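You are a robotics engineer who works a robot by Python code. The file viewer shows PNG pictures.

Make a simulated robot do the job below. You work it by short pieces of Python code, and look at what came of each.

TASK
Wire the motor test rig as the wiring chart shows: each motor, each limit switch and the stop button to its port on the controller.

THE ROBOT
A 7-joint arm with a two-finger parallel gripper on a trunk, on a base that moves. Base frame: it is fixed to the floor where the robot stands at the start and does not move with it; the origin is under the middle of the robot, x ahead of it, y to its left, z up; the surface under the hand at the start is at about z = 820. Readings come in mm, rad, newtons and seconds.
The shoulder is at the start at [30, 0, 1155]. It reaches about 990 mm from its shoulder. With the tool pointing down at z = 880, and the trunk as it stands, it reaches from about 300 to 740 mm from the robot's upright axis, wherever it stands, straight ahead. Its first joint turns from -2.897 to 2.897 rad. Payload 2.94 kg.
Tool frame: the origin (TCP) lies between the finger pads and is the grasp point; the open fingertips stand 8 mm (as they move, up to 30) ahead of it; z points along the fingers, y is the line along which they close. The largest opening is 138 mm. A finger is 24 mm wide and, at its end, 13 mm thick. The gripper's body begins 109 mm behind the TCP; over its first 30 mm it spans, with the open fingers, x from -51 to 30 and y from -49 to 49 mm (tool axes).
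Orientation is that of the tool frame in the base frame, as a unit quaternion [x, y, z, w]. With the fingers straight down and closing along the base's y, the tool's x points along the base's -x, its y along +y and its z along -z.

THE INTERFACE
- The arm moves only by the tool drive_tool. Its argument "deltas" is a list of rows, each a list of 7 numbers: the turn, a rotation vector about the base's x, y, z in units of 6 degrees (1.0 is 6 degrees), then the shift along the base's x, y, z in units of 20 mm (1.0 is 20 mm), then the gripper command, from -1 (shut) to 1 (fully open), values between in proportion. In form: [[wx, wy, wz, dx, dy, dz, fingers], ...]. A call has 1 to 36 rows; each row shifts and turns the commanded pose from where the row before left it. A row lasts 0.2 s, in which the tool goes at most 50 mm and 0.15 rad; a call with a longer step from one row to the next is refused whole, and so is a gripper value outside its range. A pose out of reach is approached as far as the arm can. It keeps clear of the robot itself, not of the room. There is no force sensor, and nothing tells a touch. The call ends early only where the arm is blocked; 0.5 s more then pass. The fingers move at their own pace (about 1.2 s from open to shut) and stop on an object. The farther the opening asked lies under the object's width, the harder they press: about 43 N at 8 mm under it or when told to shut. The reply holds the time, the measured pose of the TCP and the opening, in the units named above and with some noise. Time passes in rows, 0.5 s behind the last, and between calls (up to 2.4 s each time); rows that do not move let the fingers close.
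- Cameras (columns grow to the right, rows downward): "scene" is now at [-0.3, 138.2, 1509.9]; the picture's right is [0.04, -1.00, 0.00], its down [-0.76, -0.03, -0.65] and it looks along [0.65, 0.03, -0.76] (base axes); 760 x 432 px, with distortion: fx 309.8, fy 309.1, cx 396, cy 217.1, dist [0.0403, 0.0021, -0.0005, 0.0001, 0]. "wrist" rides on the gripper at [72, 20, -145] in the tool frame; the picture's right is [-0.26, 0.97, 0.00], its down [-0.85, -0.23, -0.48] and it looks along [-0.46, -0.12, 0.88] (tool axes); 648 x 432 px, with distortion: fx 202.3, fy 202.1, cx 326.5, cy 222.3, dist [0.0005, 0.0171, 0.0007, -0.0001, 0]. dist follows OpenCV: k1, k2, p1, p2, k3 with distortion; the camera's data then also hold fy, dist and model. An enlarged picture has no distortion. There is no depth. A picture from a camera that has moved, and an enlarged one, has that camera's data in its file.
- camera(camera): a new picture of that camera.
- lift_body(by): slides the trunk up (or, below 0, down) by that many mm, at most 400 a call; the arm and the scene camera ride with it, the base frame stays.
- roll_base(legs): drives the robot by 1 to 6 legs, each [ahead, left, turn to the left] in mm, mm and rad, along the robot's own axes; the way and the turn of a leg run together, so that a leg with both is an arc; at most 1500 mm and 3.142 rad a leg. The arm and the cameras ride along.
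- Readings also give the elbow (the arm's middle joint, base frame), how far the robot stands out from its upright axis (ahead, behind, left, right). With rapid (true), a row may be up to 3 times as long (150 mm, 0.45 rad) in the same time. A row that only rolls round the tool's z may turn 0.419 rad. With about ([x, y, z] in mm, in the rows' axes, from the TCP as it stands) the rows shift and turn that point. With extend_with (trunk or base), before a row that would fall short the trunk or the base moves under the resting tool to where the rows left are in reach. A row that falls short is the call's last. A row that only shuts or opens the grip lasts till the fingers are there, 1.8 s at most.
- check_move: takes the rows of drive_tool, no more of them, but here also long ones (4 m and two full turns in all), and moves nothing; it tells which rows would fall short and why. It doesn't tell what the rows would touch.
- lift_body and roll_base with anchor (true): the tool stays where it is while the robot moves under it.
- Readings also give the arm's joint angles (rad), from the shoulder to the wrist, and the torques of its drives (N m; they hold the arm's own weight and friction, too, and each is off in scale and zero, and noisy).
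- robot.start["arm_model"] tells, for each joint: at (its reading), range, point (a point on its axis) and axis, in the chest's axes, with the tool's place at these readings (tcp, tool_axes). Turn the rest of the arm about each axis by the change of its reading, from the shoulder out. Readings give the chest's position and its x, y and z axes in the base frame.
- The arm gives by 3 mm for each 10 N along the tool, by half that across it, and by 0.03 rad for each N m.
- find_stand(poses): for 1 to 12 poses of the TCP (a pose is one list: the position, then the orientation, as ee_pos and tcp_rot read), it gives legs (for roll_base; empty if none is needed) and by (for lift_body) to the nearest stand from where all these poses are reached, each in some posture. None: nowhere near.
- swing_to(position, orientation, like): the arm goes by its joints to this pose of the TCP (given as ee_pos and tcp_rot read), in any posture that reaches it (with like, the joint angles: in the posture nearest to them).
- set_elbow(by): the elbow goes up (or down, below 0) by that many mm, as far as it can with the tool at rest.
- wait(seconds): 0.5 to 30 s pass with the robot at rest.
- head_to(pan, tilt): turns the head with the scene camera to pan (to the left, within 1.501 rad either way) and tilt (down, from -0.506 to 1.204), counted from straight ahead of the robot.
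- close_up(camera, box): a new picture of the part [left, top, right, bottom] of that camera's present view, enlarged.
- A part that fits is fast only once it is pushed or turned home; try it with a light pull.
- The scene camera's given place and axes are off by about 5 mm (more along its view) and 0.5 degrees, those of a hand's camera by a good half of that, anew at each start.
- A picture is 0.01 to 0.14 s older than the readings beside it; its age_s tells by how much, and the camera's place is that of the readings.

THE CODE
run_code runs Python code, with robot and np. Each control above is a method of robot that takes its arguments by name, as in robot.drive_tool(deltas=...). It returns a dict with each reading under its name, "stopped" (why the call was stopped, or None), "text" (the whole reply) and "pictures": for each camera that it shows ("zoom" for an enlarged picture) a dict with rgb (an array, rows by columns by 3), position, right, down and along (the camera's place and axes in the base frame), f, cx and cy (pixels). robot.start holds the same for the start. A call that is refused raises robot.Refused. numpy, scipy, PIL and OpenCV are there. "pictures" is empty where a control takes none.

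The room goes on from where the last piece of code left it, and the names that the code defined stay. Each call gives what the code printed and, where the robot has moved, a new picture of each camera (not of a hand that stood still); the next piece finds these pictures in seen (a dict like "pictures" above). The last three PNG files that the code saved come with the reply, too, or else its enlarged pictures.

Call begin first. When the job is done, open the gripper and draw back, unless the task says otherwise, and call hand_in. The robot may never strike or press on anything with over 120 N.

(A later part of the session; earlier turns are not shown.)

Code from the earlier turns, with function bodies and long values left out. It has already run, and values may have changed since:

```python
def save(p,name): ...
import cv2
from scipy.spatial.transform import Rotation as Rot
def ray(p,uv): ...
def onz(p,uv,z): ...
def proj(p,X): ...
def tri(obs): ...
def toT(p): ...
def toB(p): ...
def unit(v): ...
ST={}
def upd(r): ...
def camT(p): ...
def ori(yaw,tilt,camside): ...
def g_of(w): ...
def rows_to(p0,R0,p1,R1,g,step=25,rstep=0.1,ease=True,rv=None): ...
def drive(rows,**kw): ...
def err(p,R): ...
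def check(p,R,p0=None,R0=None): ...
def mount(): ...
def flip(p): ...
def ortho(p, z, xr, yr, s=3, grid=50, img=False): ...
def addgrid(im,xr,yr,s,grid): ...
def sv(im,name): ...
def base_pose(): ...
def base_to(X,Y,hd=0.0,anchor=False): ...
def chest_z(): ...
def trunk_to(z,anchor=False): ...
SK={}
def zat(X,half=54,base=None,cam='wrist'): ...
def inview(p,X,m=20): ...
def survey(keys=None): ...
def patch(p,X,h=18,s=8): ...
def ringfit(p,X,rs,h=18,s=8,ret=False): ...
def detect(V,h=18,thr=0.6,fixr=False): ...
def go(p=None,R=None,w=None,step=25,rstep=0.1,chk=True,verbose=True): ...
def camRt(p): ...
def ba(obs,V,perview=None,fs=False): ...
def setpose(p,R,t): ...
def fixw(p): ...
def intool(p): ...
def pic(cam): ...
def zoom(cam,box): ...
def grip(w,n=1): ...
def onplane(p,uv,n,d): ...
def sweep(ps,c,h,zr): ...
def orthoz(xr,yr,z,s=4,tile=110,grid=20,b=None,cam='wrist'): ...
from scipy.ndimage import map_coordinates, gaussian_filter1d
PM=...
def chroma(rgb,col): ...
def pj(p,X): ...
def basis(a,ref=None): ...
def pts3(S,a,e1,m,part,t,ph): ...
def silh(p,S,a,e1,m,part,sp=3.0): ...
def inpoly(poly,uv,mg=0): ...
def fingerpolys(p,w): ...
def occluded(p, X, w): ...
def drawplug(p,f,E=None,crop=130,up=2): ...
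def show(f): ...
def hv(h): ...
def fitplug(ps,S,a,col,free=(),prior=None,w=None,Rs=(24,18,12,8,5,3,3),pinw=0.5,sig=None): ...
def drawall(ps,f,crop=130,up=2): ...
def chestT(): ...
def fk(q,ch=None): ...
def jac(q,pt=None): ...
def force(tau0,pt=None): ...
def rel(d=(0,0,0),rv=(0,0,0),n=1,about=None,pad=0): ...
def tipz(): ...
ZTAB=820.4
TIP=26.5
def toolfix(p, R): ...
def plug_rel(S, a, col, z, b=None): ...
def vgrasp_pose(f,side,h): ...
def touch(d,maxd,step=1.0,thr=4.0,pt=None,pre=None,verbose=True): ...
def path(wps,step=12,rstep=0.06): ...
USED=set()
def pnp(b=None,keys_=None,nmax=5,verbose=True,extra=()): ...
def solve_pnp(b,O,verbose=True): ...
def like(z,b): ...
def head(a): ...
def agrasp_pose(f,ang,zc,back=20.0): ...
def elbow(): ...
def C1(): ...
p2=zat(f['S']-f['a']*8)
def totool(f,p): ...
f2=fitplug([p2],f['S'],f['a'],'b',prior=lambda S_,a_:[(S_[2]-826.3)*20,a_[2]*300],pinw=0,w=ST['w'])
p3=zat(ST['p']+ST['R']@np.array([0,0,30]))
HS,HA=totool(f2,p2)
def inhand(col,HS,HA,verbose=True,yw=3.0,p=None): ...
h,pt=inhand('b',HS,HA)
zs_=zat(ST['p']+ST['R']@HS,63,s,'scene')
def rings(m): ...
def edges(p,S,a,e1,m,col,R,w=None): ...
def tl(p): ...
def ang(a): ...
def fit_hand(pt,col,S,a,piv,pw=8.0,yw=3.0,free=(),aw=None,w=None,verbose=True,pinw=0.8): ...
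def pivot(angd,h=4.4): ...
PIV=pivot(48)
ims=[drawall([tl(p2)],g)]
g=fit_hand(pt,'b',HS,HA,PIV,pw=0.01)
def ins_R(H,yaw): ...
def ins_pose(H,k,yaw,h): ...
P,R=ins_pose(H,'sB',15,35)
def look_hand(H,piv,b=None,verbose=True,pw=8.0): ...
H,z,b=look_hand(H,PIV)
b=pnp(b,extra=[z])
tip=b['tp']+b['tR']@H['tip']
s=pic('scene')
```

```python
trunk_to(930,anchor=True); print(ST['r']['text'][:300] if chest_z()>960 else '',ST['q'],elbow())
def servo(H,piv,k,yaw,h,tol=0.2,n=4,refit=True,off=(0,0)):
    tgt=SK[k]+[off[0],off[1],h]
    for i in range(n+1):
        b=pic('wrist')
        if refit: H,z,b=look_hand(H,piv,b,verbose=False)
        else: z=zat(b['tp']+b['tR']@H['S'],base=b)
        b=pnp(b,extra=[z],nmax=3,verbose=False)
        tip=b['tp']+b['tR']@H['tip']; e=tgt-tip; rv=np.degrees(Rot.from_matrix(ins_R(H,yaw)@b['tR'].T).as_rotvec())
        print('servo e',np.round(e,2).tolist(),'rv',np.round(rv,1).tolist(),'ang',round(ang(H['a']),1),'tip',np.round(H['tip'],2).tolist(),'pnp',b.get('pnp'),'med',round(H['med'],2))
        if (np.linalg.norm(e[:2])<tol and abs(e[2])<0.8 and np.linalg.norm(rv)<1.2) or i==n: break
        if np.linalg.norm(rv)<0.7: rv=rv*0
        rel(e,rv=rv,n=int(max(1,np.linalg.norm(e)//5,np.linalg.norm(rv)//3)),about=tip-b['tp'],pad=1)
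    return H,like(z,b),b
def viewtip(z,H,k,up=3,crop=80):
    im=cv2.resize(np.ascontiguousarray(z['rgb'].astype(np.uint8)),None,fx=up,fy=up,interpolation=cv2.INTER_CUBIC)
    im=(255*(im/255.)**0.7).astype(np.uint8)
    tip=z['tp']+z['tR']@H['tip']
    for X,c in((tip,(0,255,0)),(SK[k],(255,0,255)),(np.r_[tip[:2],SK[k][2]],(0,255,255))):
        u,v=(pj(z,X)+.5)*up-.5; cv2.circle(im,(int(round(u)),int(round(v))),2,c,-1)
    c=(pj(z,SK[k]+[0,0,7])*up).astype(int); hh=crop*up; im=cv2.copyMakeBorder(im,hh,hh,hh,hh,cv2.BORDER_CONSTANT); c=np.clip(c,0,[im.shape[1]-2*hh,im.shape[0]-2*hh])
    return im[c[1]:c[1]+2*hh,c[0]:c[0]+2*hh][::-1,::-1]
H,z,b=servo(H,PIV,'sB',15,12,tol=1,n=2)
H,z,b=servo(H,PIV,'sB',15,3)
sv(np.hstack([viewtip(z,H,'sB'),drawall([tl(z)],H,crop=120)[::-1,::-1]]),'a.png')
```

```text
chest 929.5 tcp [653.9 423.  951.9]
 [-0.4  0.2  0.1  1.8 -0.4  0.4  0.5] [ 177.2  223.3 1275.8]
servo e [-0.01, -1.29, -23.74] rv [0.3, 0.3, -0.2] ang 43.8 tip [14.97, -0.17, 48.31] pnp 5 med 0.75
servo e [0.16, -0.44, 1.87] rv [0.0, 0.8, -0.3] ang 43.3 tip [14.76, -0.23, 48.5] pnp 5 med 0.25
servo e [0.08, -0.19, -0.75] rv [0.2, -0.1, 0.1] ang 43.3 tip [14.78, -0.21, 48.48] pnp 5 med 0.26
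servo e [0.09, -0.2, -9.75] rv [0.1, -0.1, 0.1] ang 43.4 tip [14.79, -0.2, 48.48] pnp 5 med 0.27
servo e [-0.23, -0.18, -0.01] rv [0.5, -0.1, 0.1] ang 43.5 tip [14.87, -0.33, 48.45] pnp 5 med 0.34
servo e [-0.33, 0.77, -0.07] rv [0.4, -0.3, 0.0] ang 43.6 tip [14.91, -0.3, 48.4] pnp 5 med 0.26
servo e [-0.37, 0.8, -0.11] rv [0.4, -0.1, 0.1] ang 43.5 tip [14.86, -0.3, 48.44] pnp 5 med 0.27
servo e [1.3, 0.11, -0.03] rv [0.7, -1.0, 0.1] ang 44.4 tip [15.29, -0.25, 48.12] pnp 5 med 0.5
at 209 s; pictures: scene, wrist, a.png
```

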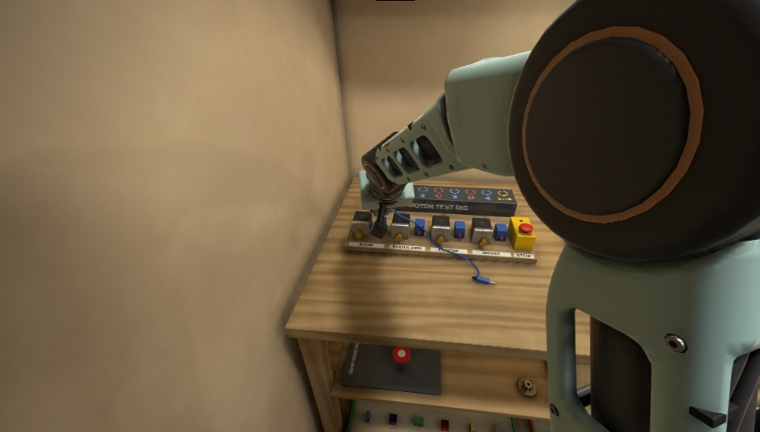

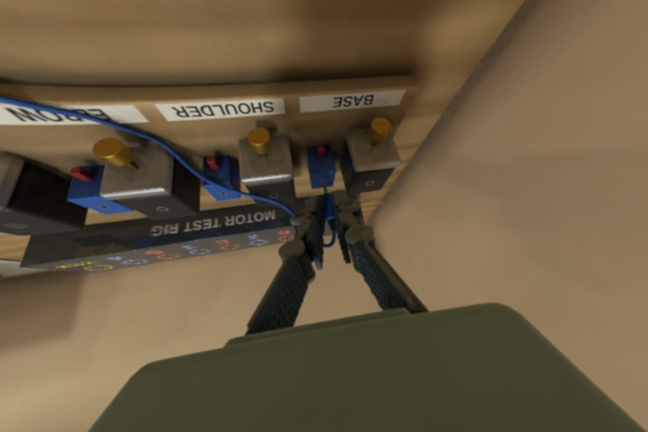

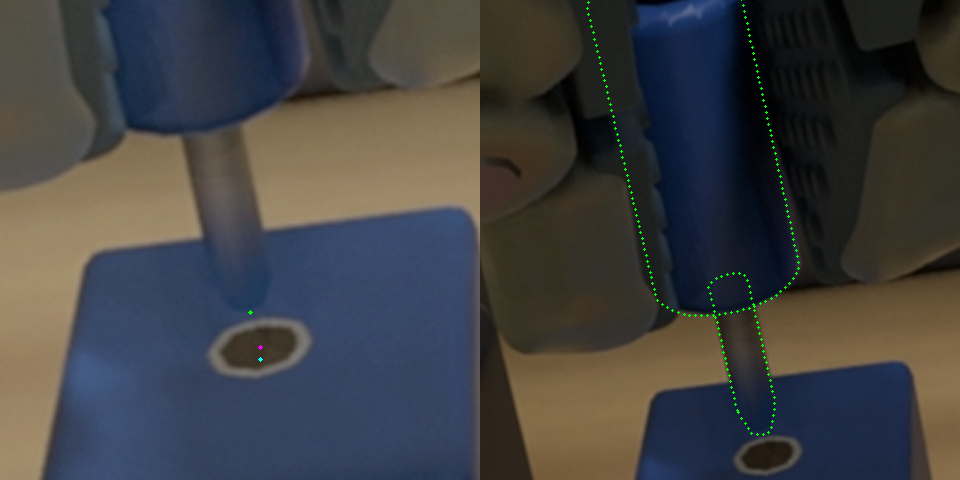

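```python
H=dict(H); H['a']=unit([np.sin(np.radians(43.35)),-0.012,np.cos(np.radians(43.35))]); H['tip']=np.array([14.78,-0.22,48.48]); H['S']=H['tip']-H['a']*13.9
def row(d,rv=(0,0,0)): return list(toB(np.radians(rv))/np.radians(6))+list(toB(d)/20)+[ST['g']]
def meas(H,k,nmax=2):
    b=pic('wrist'); z=zat(b['tp']+b['tR']@H['S'],base=b); b=pnp(b,extra=[z],nmax=nmax,verbose=False)
    return b['tp']+b['tR']@H['tip']-SK[k],like(z,b),b
def cycle(e=(0,0,0),v=(-3,-3,6)):
    v=np.array(v,float); drive([row(v+np.array(e)),row([0,0,0]),row(-v*0.5),row(-v*0.3),row(-v*0.2),row([0,0,0])])
for i in range(4):
    cycle(); e,z,b=meas(H,'sB'); print(np.round(e,2).tolist(),np.round(b['tR']@H['a'],3).tolist())
for i in range(3):
    cycle([-e[0],-e[1],3-e[2]]); e,z,b=meas(H,'sB'); print('corr',np.round(e,2).tolist(),np.round(b['tR']@H['a'],3).tolist())
sv(viewtip(z,H,'sB'),'a.png')
```

```text
[0.56, 0.66, 2.65] [-0.001, -0.01, -1.0]
[0.13, 0.21, 3.2] [0.002, -0.01, -1.0]
[-0.06, 0.54, 2.71] [0.002, -0.01, -1.0]
[0.88, 0.4, 2.9] [-0.0, -0.01, -1.0]
corr [-0.95, 0.05, 3.35] [0.0, -0.009, -1.0]
corr [-0.07, -0.31, 2.62] [0.0, -0.009, -1.0]
corr [-0.06, 0.36, 2.08] [-0.0, -0.009, -1.0]
at 219 s; pictures: scene, wrist, a.png
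```

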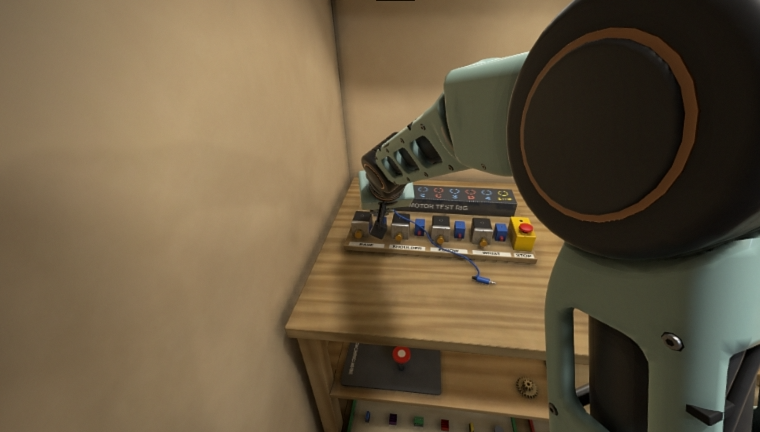

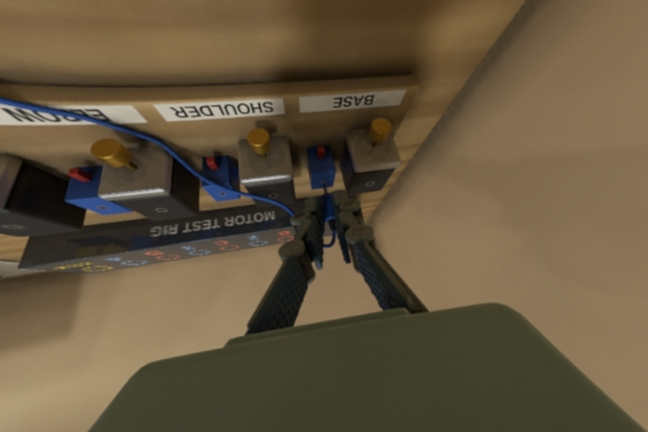

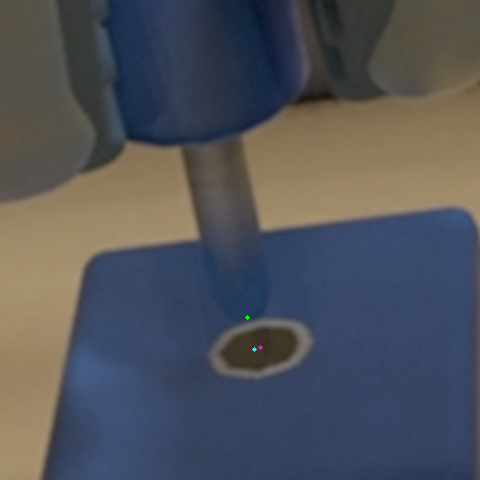

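```python
tau0=ST['tau'].copy(); ims=[]
def tipw(H): return ST['p']+ST['R']@H['tip']
for i in range(4):
    rel([0,0,-1.5]); e,z,b=meas(H,'sB'); F=force(tau0,tipw(H)); print(np.round(e,2).tolist(),F); ims.append(viewtip(z,H,'sB'))
    if F[2]>4: break
sv(np.hstack(ims),'a.png')
```

```text
[0.04, 0.38, 1.19] [-0.1 -0.2  1.1]
[-0.03, 0.42, -0.61] [0.7 0.3 0.5]
[-0.04, -0.44, -1.78] [ 1.4  1.1 -0.3]
[0.39, -0.02, -3.17] [0.7 0.8 1.6]
at 221 s; pictures: scene, wrist, a.png
```

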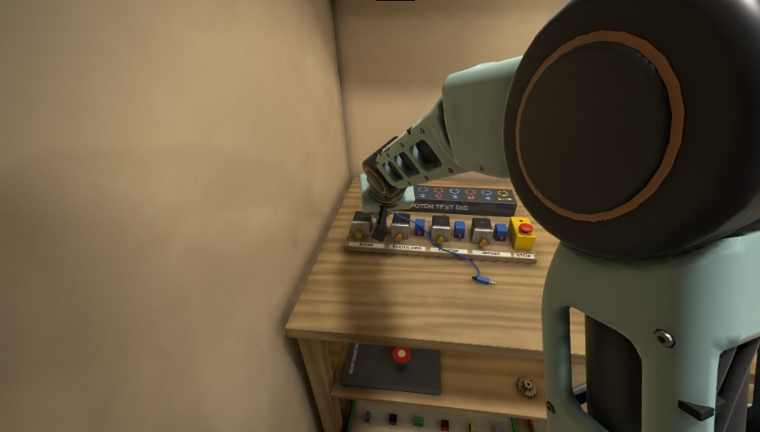

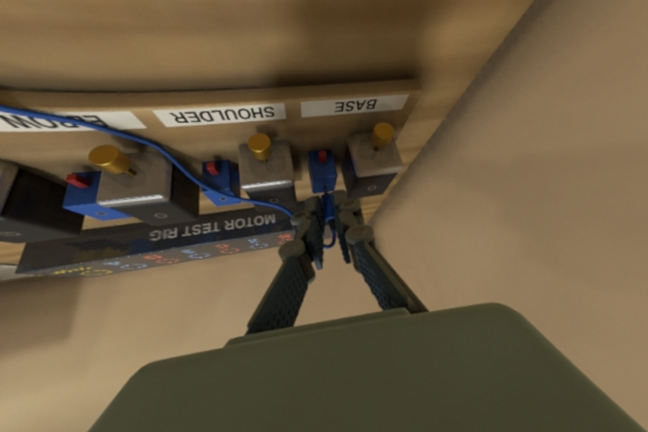

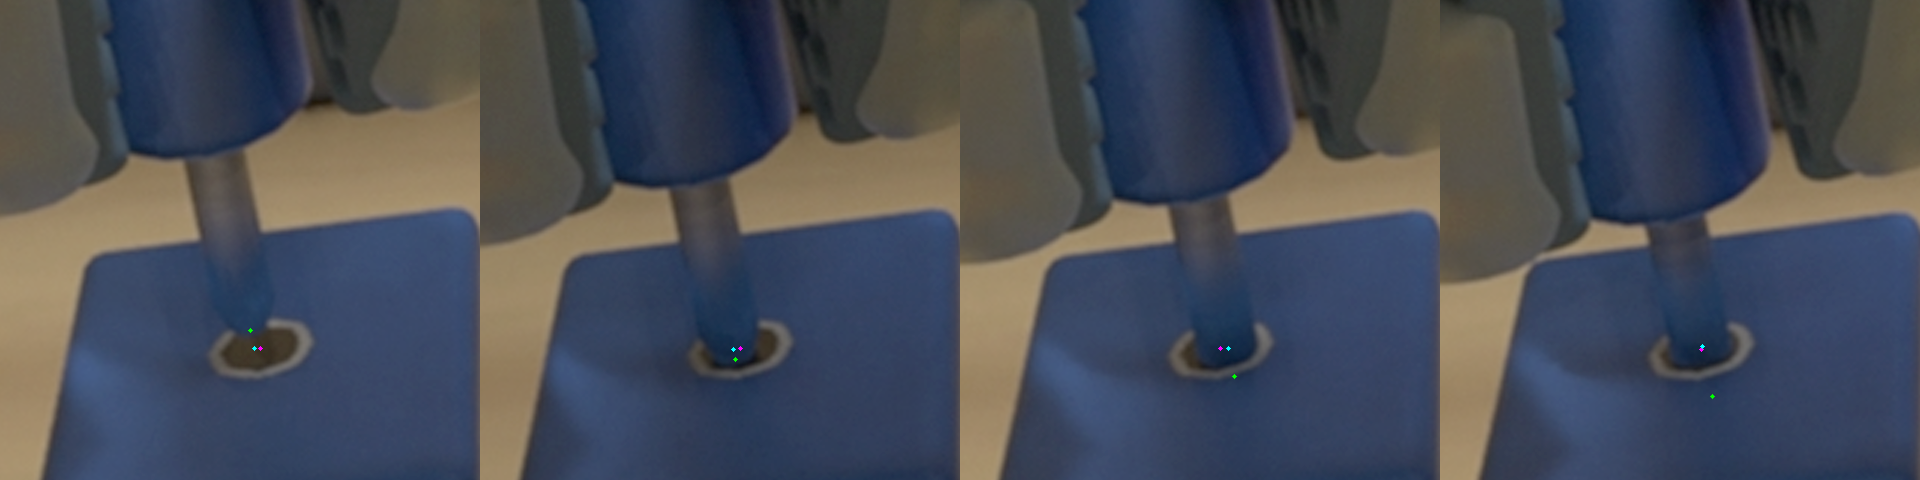

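```python
ims=[]
for i in range(12):
    rel([-0.3*e[0],-0.3*e[1],-1.5]); e,z,b=meas(H,'sB'); F=force(tau0,tipw(H)); print(np.round(e,2).tolist(),F,ST['w']); ims.append(viewtip(z,H,'sB'))
    if F[2]>14: break
sv(np.hstack(ims[-4:]),'a.png')
h2=fit_hand(tl(z),'b',H['S'],H['a'],PIV,pinw=0)
```

```text
[0.39, 0.0, -3.99] [3.2 1.2 2.2] 11.6
[0.43, 0.01, -4.59] [1.3 0.9 3.4] 11.6
[0.44, -0.02, -5.16] [1.  1.2 4.6] 11.6
[0.89, 0.17, -7.18] [0.8 0.8 3.4] 11.6
[0.19, -0.1, -7.9] [3.7 1.2 3.5] 11.6
[0.17, -0.11, -8.29] [0.5 0.1 6.5] 11.6
[0.37, -0.07, -8.85] [2.3 0.6 7.4] 11.6
[0.39, -0.06, -9.08] [-0.5 -0.1  8.9] 11.6
[-0.15, -0.22, -9.43] [ 0.6 -0.1 10.8] 11.6
[-0.09, -0.2, -9.61] [ 1.7  0.4 10.9] 11.6
[1.32, 0.34, -13.56] [-0.3 -1.2 10.2] 11.6
[0.84, 0.16, -14.29] [2.9 0.1 9.2] 11.6
hand S [5.14, 0.17, 38.75] ang 42.43 ay -0.4 tip [14.52, 0.07, 49.01] pivoff 0.02 back 20.6 n 48 med 0.8 {}
at 226 s; pictures: scene, wrist, a.png
```

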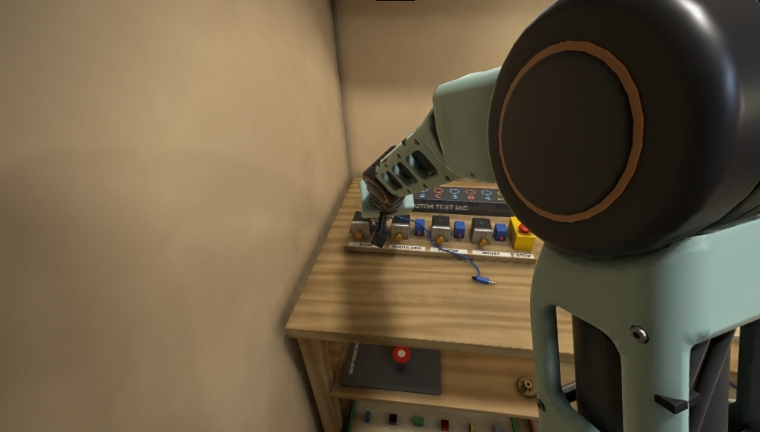

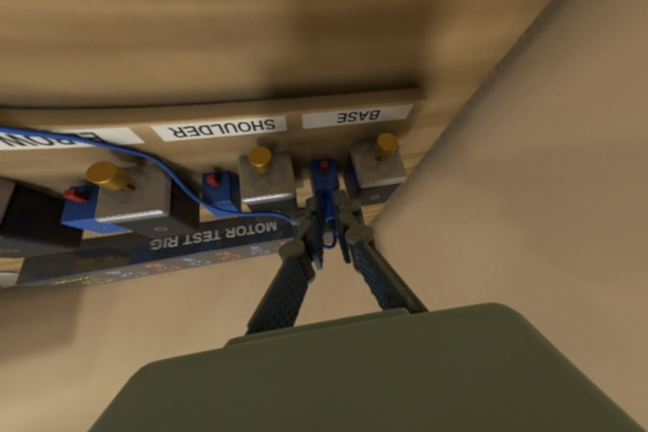

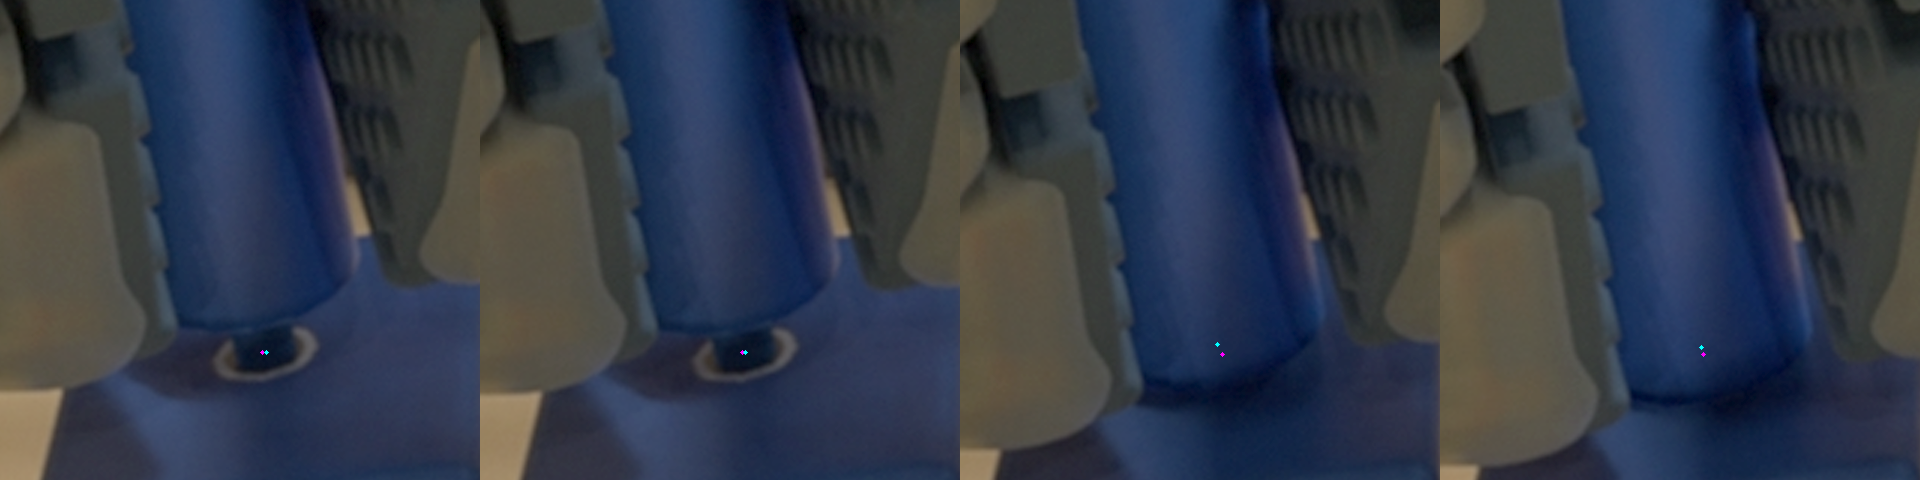

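```python
ims=[]
for i in range(4):
    rel([-0.3*e[0],-0.3*e[1],-1.5]); e,z,b=meas(H,'sB'); F=force(tau0,tipw(H)); print('push',np.round(e,2).tolist(),F,ST['w'])
    if F[2]>16: break
ims.append(viewtip(z,H,'sB'))
for i in range(14):
    rel([0,0,1.5]); e,z,b=meas(H,'sB'); F=force(tau0,tipw(H)); print('pull',np.round(e,2).tolist(),F,ST['w'])
    if F[2]<-3 or e[2]>-13.3: break
ims.append(viewtip(z,H,'sB'))
sv(np.hstack(ims),'a.png')
```

```text
push [1.3, 0.42, -14.75] [ 1.1 -0.4 13.4] 11.6
push [1.28, 0.35, -14.66] [ 3.9 -0.1 15.3] 11.6
push [0.64, 0.08, -14.38] [ 2.9 -1.3 17.9] 11.6
pull [0.69, 0.1, -14.39] [ 4.5  0.8 13.6] 11.6
pull [0.52, 0.07, -14.36] [ 4.9  1.3 12. ] 11.6
pull [0.76, 0.17, -14.48] [ 4.7 -0.4  9.7] 11.6
pull [0.73, 0.14, -14.48] [6.3 1.4 6.8] 11.6
pull [-0.0, -0.22, -14.14] [5.8 0.5 4.6] 11.6
pull [-0.07, -0.24, -14.13] [7.1 2.  2.2] 11.6
pull [-0.1, -0.19, -14.19] [5.9 0.9 0.1] 11.6
pull [-0.18, -0.21, -14.2] [ 7.6  2.5 -2.6] 11.6
pull [0.01, -0.05, -14.4] [ 7.8  2.7 -4. ] 11.6
at 231 s; pictures: scene, wrist, a.png
```

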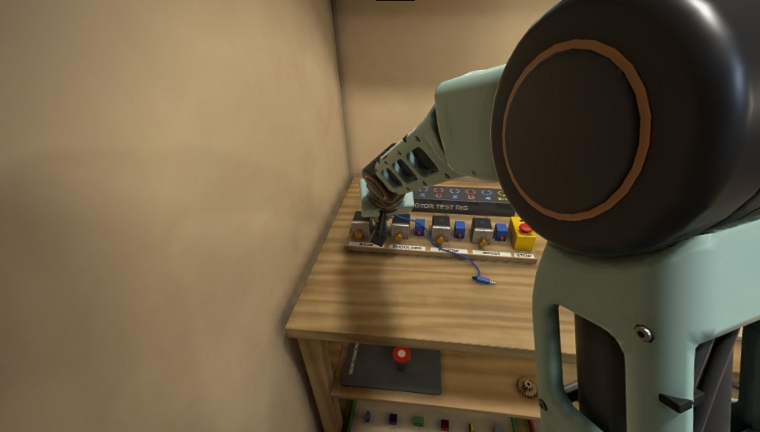

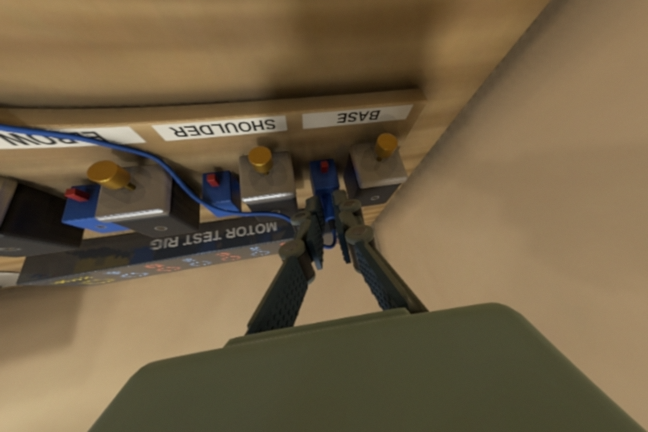

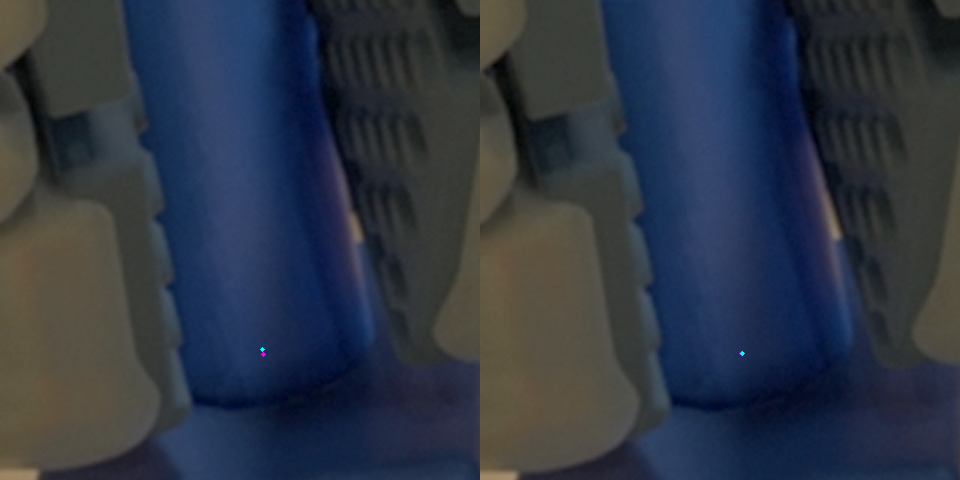

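```python
def relax(tau0,H,n=6,tgt=(0,0,2.0)):
    for i in range(n):
        F=force(tau0,tipw(H))-np.array(tgt)
        if np.abs(F).max()<2: break
        rel(np.clip(F*np.array([0.25,0.25,0.45]),-4,4))
    print('relaxed',force(tau0,tipw(H)))
relax(tau0,H)
grip(23); USED.add('sB')
z1=zat(SK['sB']+[0,0,15])
d=-ST['R'][:,2]
rel(d*30,n=5); w1=pic('wrist')
rel(d*50+[0,0,20],n=6); w2=pic('wrist')
go([540,260,1030],ori(0,5,-1),w=60,step=15)
b=pic('wrist')
sv(np.hstack([flip(z1),flip(w1),flip(w2)]),'a.png')
sv(orthoz((440,860),(60,520),840,s=2.4,tile=160,grid=50,b=b),'b.png')
```

```text
relaxed [0.  0.3 3.7]
width 22.9
at [ 538.2  260.8 1030.7] err [ 1.8 -0.8 -0.7] [-0.2 -0.4 -0.2] w 59.8 q [-0.26, 0.17, -0.09, 1.44, 0.0, 1.45, 0.18]
Traceback (most recent call last):
  File "code41", line 16, in <module>
    sv(np.hstack([flip(z1),flip(w1),flip(w2)]),'a.png')
       ~~~~~~~~~^^^^^^^^^^^^^^^^^^^^^^^^^^^^^^
ValueError: all the input array dimensions except for the concatenation axis must match exactly, but along dimension 0, the array at index 0 has size 436 and the array at index 1 has size 432
at 238 s; pictures: scene, wrist, 707_zoom.png
```

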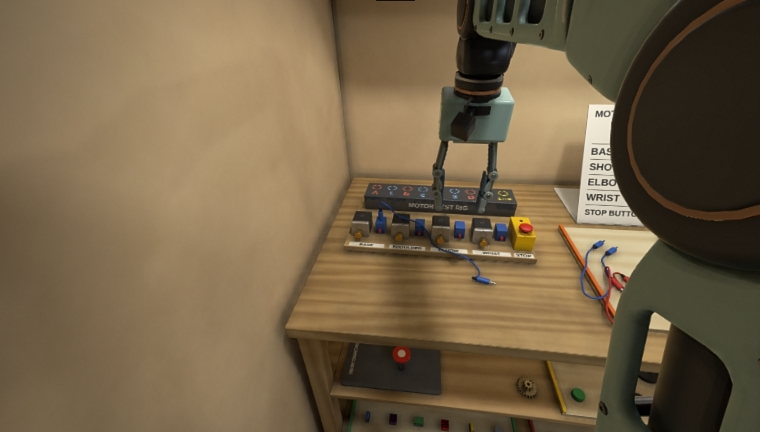

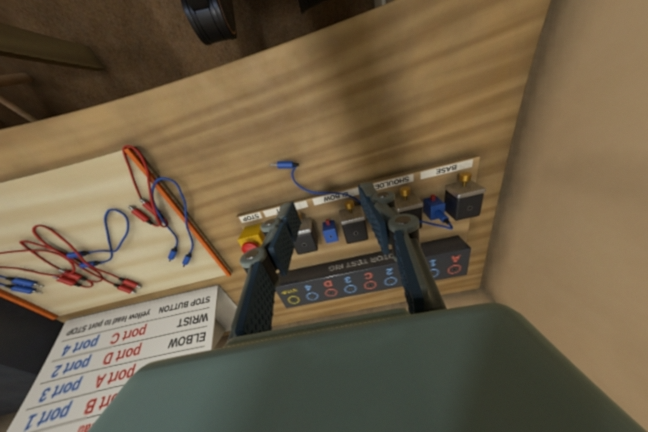

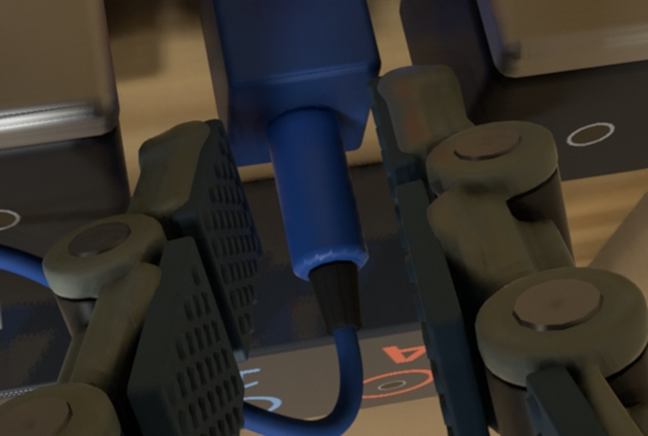

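```python
def hs(ims):
    h=min(i.shape[0] for i in ims); return np.hstack([np.asarray(i)[:h] for i in ims])
def findplugs(col,o=None,minr=4.0):
    im,xr,yr,z,s,zs=o or ST['ortho']; c=cv2.GaussianBlur(chroma(im,col),(0,0),1); m=(c>{'b':0.08,'r':0.25,'y':0.2}[col]).astype(np.uint8)
    k=int(minr*s); m2=cv2.morphologyEx(m,cv2.MORPH_OPEN,cv2.getStructuringElement(cv2.MORPH_ELLIPSE,(2*k+1,2*k+1)))
    n,lab=cv2.connectedComponents(m2); out=[]
    for i in range(1,n):
        r,cc=np.nonzero(lab==i); P=np.c_[xr[1]-(r+.5)/s,yr[1]-(cc+.5)/s]; A=len(r)/s/s
        if not 150<A<700: continue
        c0=P.mean(0); w,v=np.linalg.eigh(np.cov(P.T)); a=v[:,1]
        def dark(sg):
            q=c0+sg*a*np.arange(16,22)[:,None]; return map_coordinates(im.max(2).astype(float),[(xr[1]-q[:,0])*s,(yr[1]-q[:,1])*s],order=1).mean()
        if dark(1)<dark(-1): a=-a
        out.append(dict(S=np.r_[c0+a*13,z],a=np.r_[a,0],col=col,m=PM[col])); print('plug',np.round(c0,1),'head',round(head(a),1),'area',round(A),'len',round(np.sqrt(12*w[1]),1))
    return out
go([540,190,950],ori(0,-10,-1),w=100)
b=pnp(); sv(orthoz((440,720),(60,400),826.4,s=3,tile=140,grid=50,b=b),'a.png'); L=findplugs('b')
```

```text
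at [540.3 189.5 951.8] err [-0.3  0.5 -1.8] [ 0.2  0.4 -0.2] w 99.7 q [-0.13, 0.35, -0.14, 1.42, 0.04, 1.54, -0.01]
pnp ['mW', 'mE', 'sE', 'sW', 'mB'] dt [1.28, 0.4, 1.15] dr [-0.05, -0.07, -0.02] res 0.2 tp-ee [1.0, -0.3, -1.2]
plug [539.7 193.3] head -104.6 area 300 len 26.0
at 240 s; pictures: scene, wrist, a.png
```

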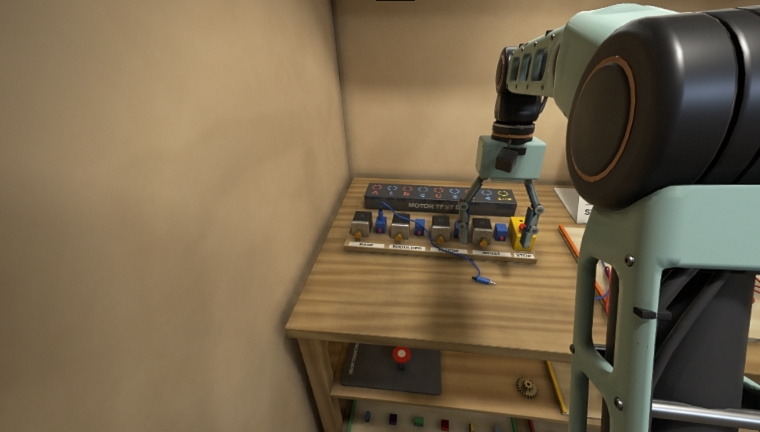

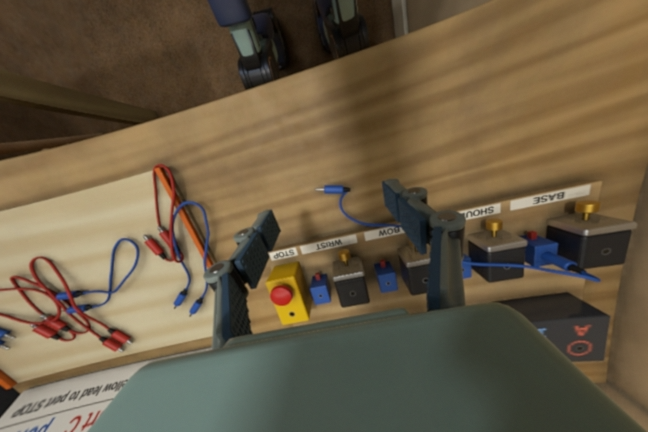

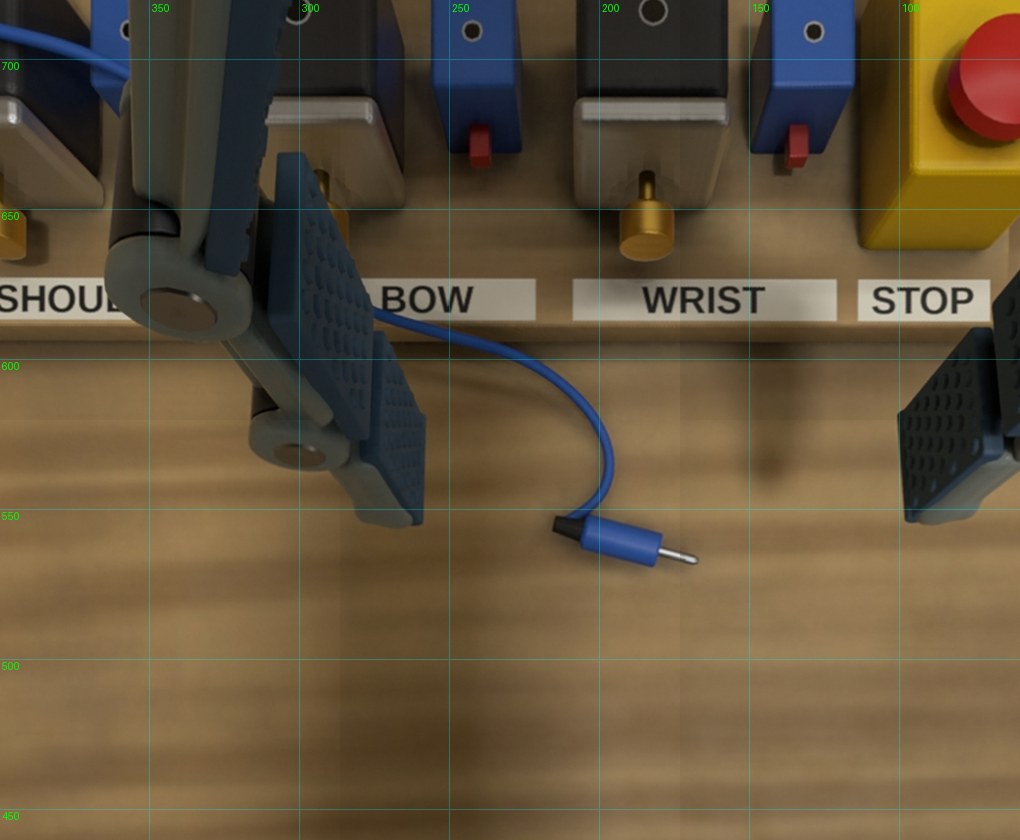

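```python
def vpose(f,back,side,zt):
    a=unit([f['a'][0],f['a'][1],0]); c=f['S']-a*back
    return np.array([c[0],c[1],zt+TIP]),ori(head(-side*a),0,-1)
def q7est(R):
    # joint 7 that this orientation would roughly need
    return None
def vpick(f,back,side,zs,w=18,lat=0.0,hov=30):
    col=f['col']; zc=zs+PM[col]['rb']
    P,R=vpose(f,back,side,zs+hov)
    go(P+[0,0,30],R,w=w); go(P,R,step=10,verbose=False)
    p,f=plug_rel(f['S'],f['a'],col,zc); show(f)
    P2,R2=vpose(f,back,side,zs+hov); n=np.cross([0,0,1],f['a'])
    d=P2-p['tp']+n*lat; rv=np.degrees(Rot.from_matrix(R2@p['tR'].T).as_rotvec()); print('corr',d,rv)
    assert np.linalg.norm(d[:2])<8 and abs(rv[2])<15
    rel([d[0],d[1],0],rv=rv,n=2)
    rel([0,0,-(tipz()-zs-10)],n=4); rel([0,0,-2])
    s_,hit=touch([0,0,-1],10,thr=3.0)
    rel([0,0,1.5 if hit else 0]); p1=zat(f['S']-f['a']*8)
    grip(0); p2=zat(f['S']-f['a']*8)
    return f,p1,p2
def putdown(zs,w=26,up=45):
    rel([0,0,-(tipz()-zs-9)],n=int(max(2,(tipz()-zs)//8))); rel([0,0,-2]); touch([0,0,-1],10,thr=2.5); rel([0,0,1.5]); grip(w); z=zat(ST['p']+ST['R']@np.array([0,0,22])); rel([0,0,up],n=5); return z
f,p1,p2=vpick(L[0],5,1,ZTAB)
rel([0,0,12],n=2); rel(f['a']*45,n=8); p3=zat(ST['p']+ST['R']@np.array([0,0,22]),90)
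sv(hs([p1['rgb'],p2['rgb'],p3['rgb']]),'a.png')
s=pic('scene'); sv(zat(ST['p']+[40,50,-10],80,s,'scene')['rgb'],'b.png')
```

```text
at [540.8 187.2 905.9] err [-3.1 -1.6  1. ] [0.4 0.  0.4] w 18.2 q [0.01, 0.24, 0.04, 1.69, -0.02, 1.21, -1.27]
S [535.54, 180.31, 826.35] a [-0.258, -0.966, -0.0] head -105.0 n 136 med 0.49 {'rb': 5.95, 'Lb': 26.1, 'rp': 1.6, 'Lp': 13.9, 'ct': 2.5, 'rt': 0.9, 'rr': 3.7}
corr [-0.   0.3  1.1] [-0.1  0.  -0.6]
touch [(1.0, -0.3, 827.1), (2.0, -0.7, 825.5), (3.0, -0.5, 824.6), (4.0, -0.4, 824.6), (5.0, -1.6, 824.6), (6.0, 1.3, 823.5), (7.0, 1.7, 823.5), (8.0, 7.3, 823.4)]
width 11.7
at 255 s; pictures: scene, wrist, a.png, b.png
```

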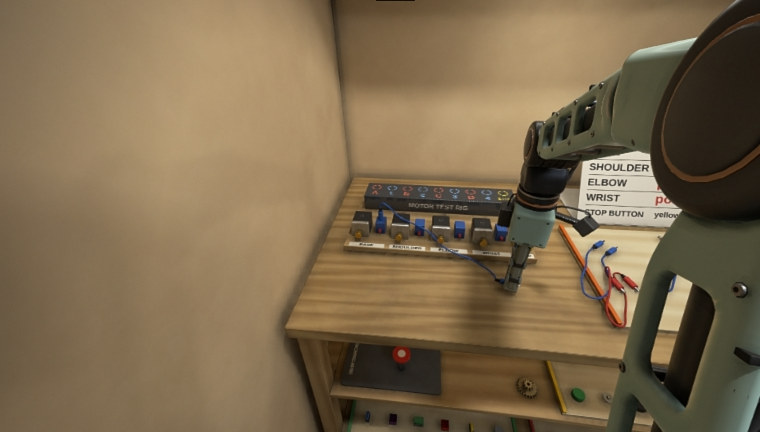

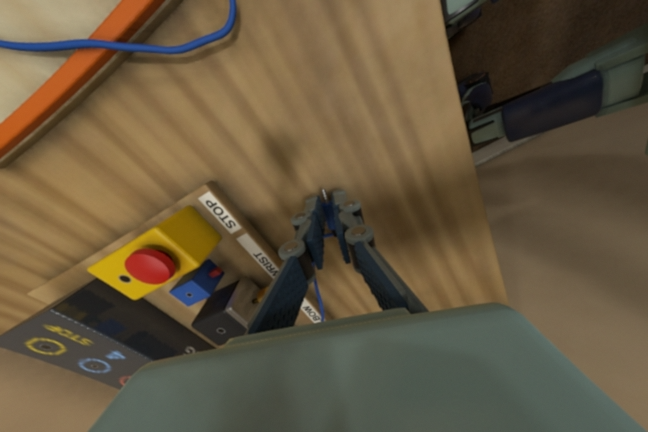

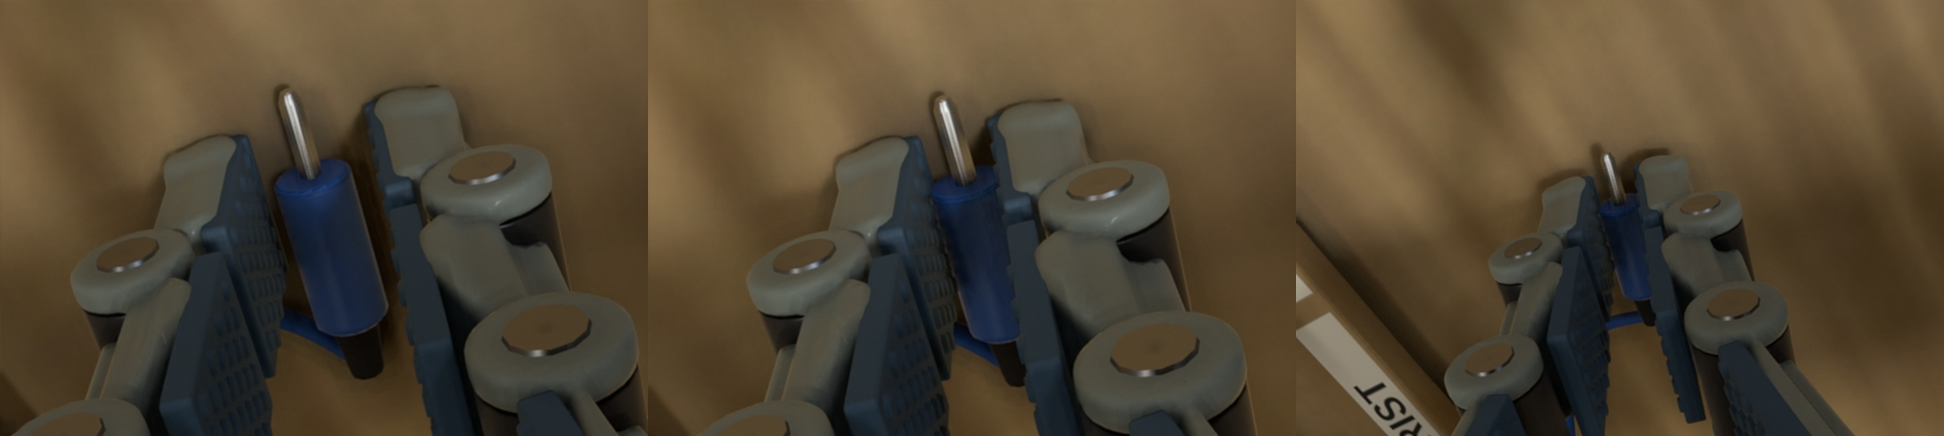

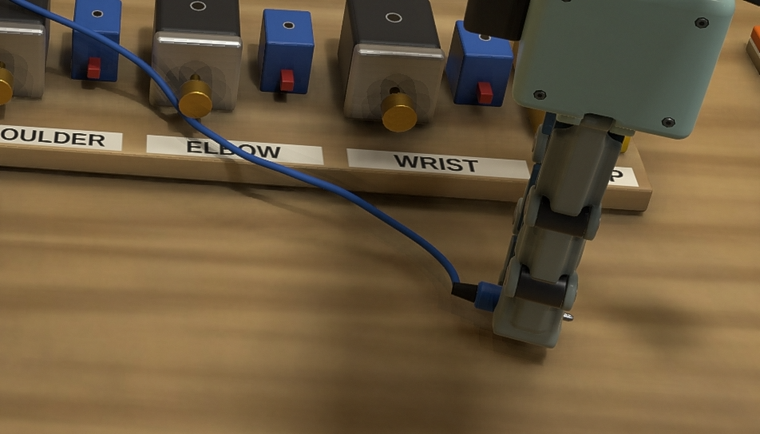

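```python
zz=putdown(ZTAB,up=60)
Sg=f['S']+f['a']*45
p,f=plug_rel(Sg,f['a'],'b',826.35); show(f)
trunk_to(1100,anchor=True)
sv(hs([zz['rgb'],p['rgb'],drawall([p],f,crop=108)]),'a.png')
P,R=agrasp_pose(f,48,ZTAB+25); print(P,check(P,R))
```

```text
touch [(1.0, -0.5, 828.6), (2.0, -0.7, 825.9), (3.0, -0.2, 825.8), (4.0, -0.2, 824.4), (5.0, -0.4, 824.1), (6.0, -1.0, 822.8), (7.0, -0.9, 822.8), (8.0, 3.0, 822.7)]
width 26.0
S [528.09, 138.93, 826.35] a [-0.087, -0.996, 0.0] head -95.0 n 16 med 0.21 {'rb': 5.95, 'Lb': 26.1, 'rp': 1.6, 'Lp': 13.9, 'ct': 2.5, 'rt': 0.9, 'rr': 3.7}
chest 1100.2 tcp [526.2 140.6 906.9]
[530.8 170.5 872. ] every row is in reach
at 265 s; pictures: scene, wrist, a.png
```

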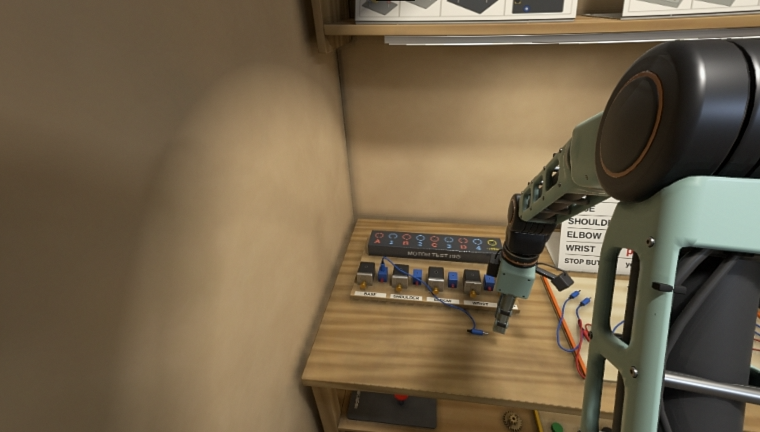

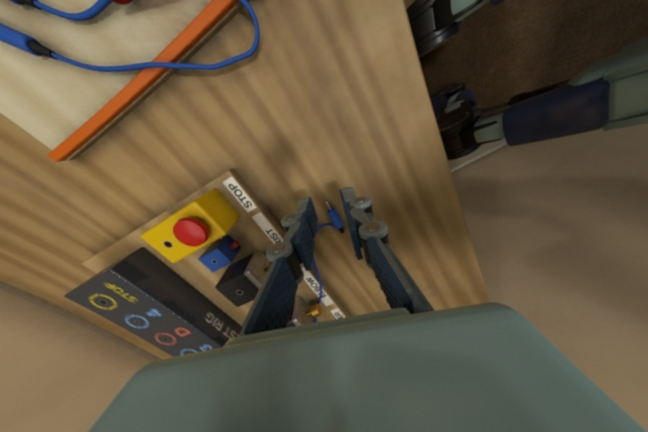

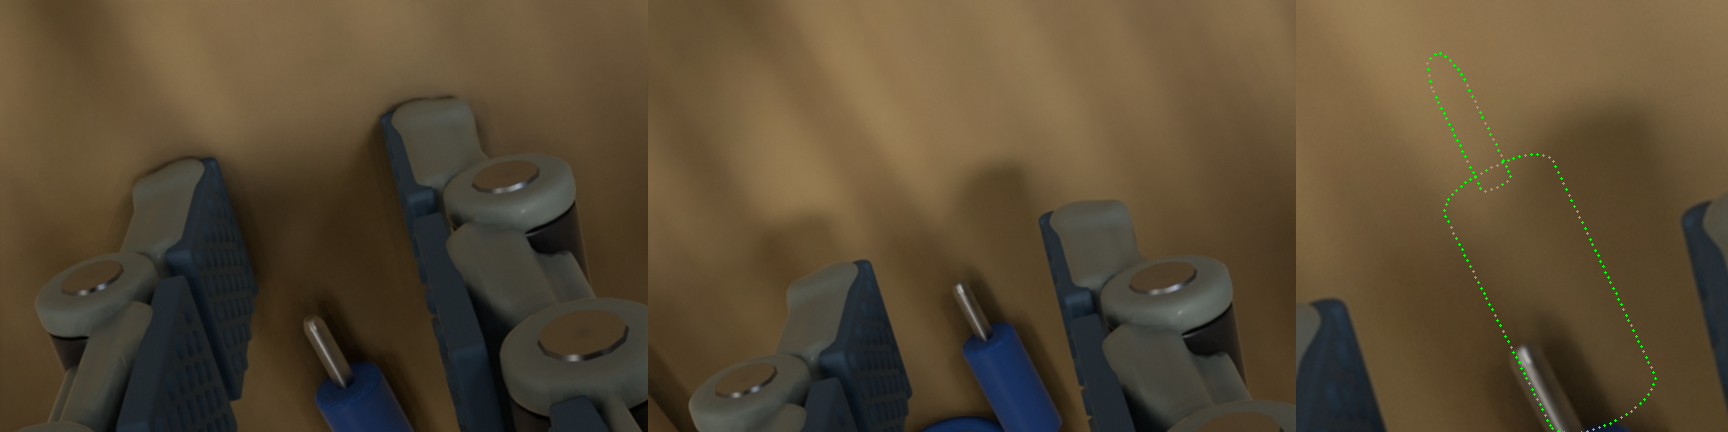

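```python
go([540,170,950],ori(40,-10,-1),w=100)
b=pnp(); im=orthoz((460,640),(100,300),826.4,s=3,tile=200,grid=50,b=b); L=findplugs('b')
f,p1,p2=vpick(L[0],5,1,ZTAB)
rel([0,0,8],n=2)
piv=f['S']-f['a']*36
dh=((95-head(f['a']))%360)-360; print('turn',dh)
rel([0,0,0],rv=[0,0,dh],n=32,about=np.r_[(piv-ST['p'])[:2],0]); print(ST['q'],ST['p'])
p3=zat(ST['p']+ST['R']@np.array([0,0,22]),90)
zz=putdown(ZTAB,up=70); w_=pic('wrist')
sv(hs([im,p3['rgb'],zz['rgb']]),'a.png')
```

```text
at [540.2 169.9 952.6] err [-0.2  0.1 -2.6] [ 0.  -0.2  0.1] w 99.1 q [-0.15, 0.48, -0.14, 1.74, -0.05, 1.07, -0.64]
pnp ['mW'] dt [0.21, -0.44, 0.1] dr [-0.01, -0.01, -0.01] res 0.01 tp-ee [0.2, 0.2, -0.6]
plug [538.  183.1] head -96.5 area 316 len 26.7
at [535.5 174.7 906.3] err [1.6 0.4 0.6] [-0.2  0.1 -0.1] w 18.1 q [0.07, 0.46, 0.08, 1.93, -0.04, 0.75, -1.42]
S [536.51, 168.67, 826.36] a [-0.071, -0.997, -0.0] head -94.1 n 144 med 1.29 {'rb': 5.95, 'Lb': 26.1, 'rp': 1.6, 'Lp': 13.9, 'ct': 2.5, 'rt': 0.9, 'rr': 3.7}
corr [-0.7 -1.3  0.2] [-0.1 -0.4  2.3]
touch [(1.0, -0.9, 827.7), (2.0, -1.4, 827.1), (3.0, -0.4, 826.8), (4.0, 1.8, 825.4), (5.0, 4.1, 825.1)]
width 12.0
turn -170.90461027684074
[-0.6  0.7 -0.6  1.9  0.6  0.7  1.2] [534.6 234.9 858. ]
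touch [(1.0, -1.1, 828.2), (2.0, 0.5, 826.5), (3.0, 2.7, 826.2)]
width 25.5
at 290 s; pictures: scene, wrist, a.png
```

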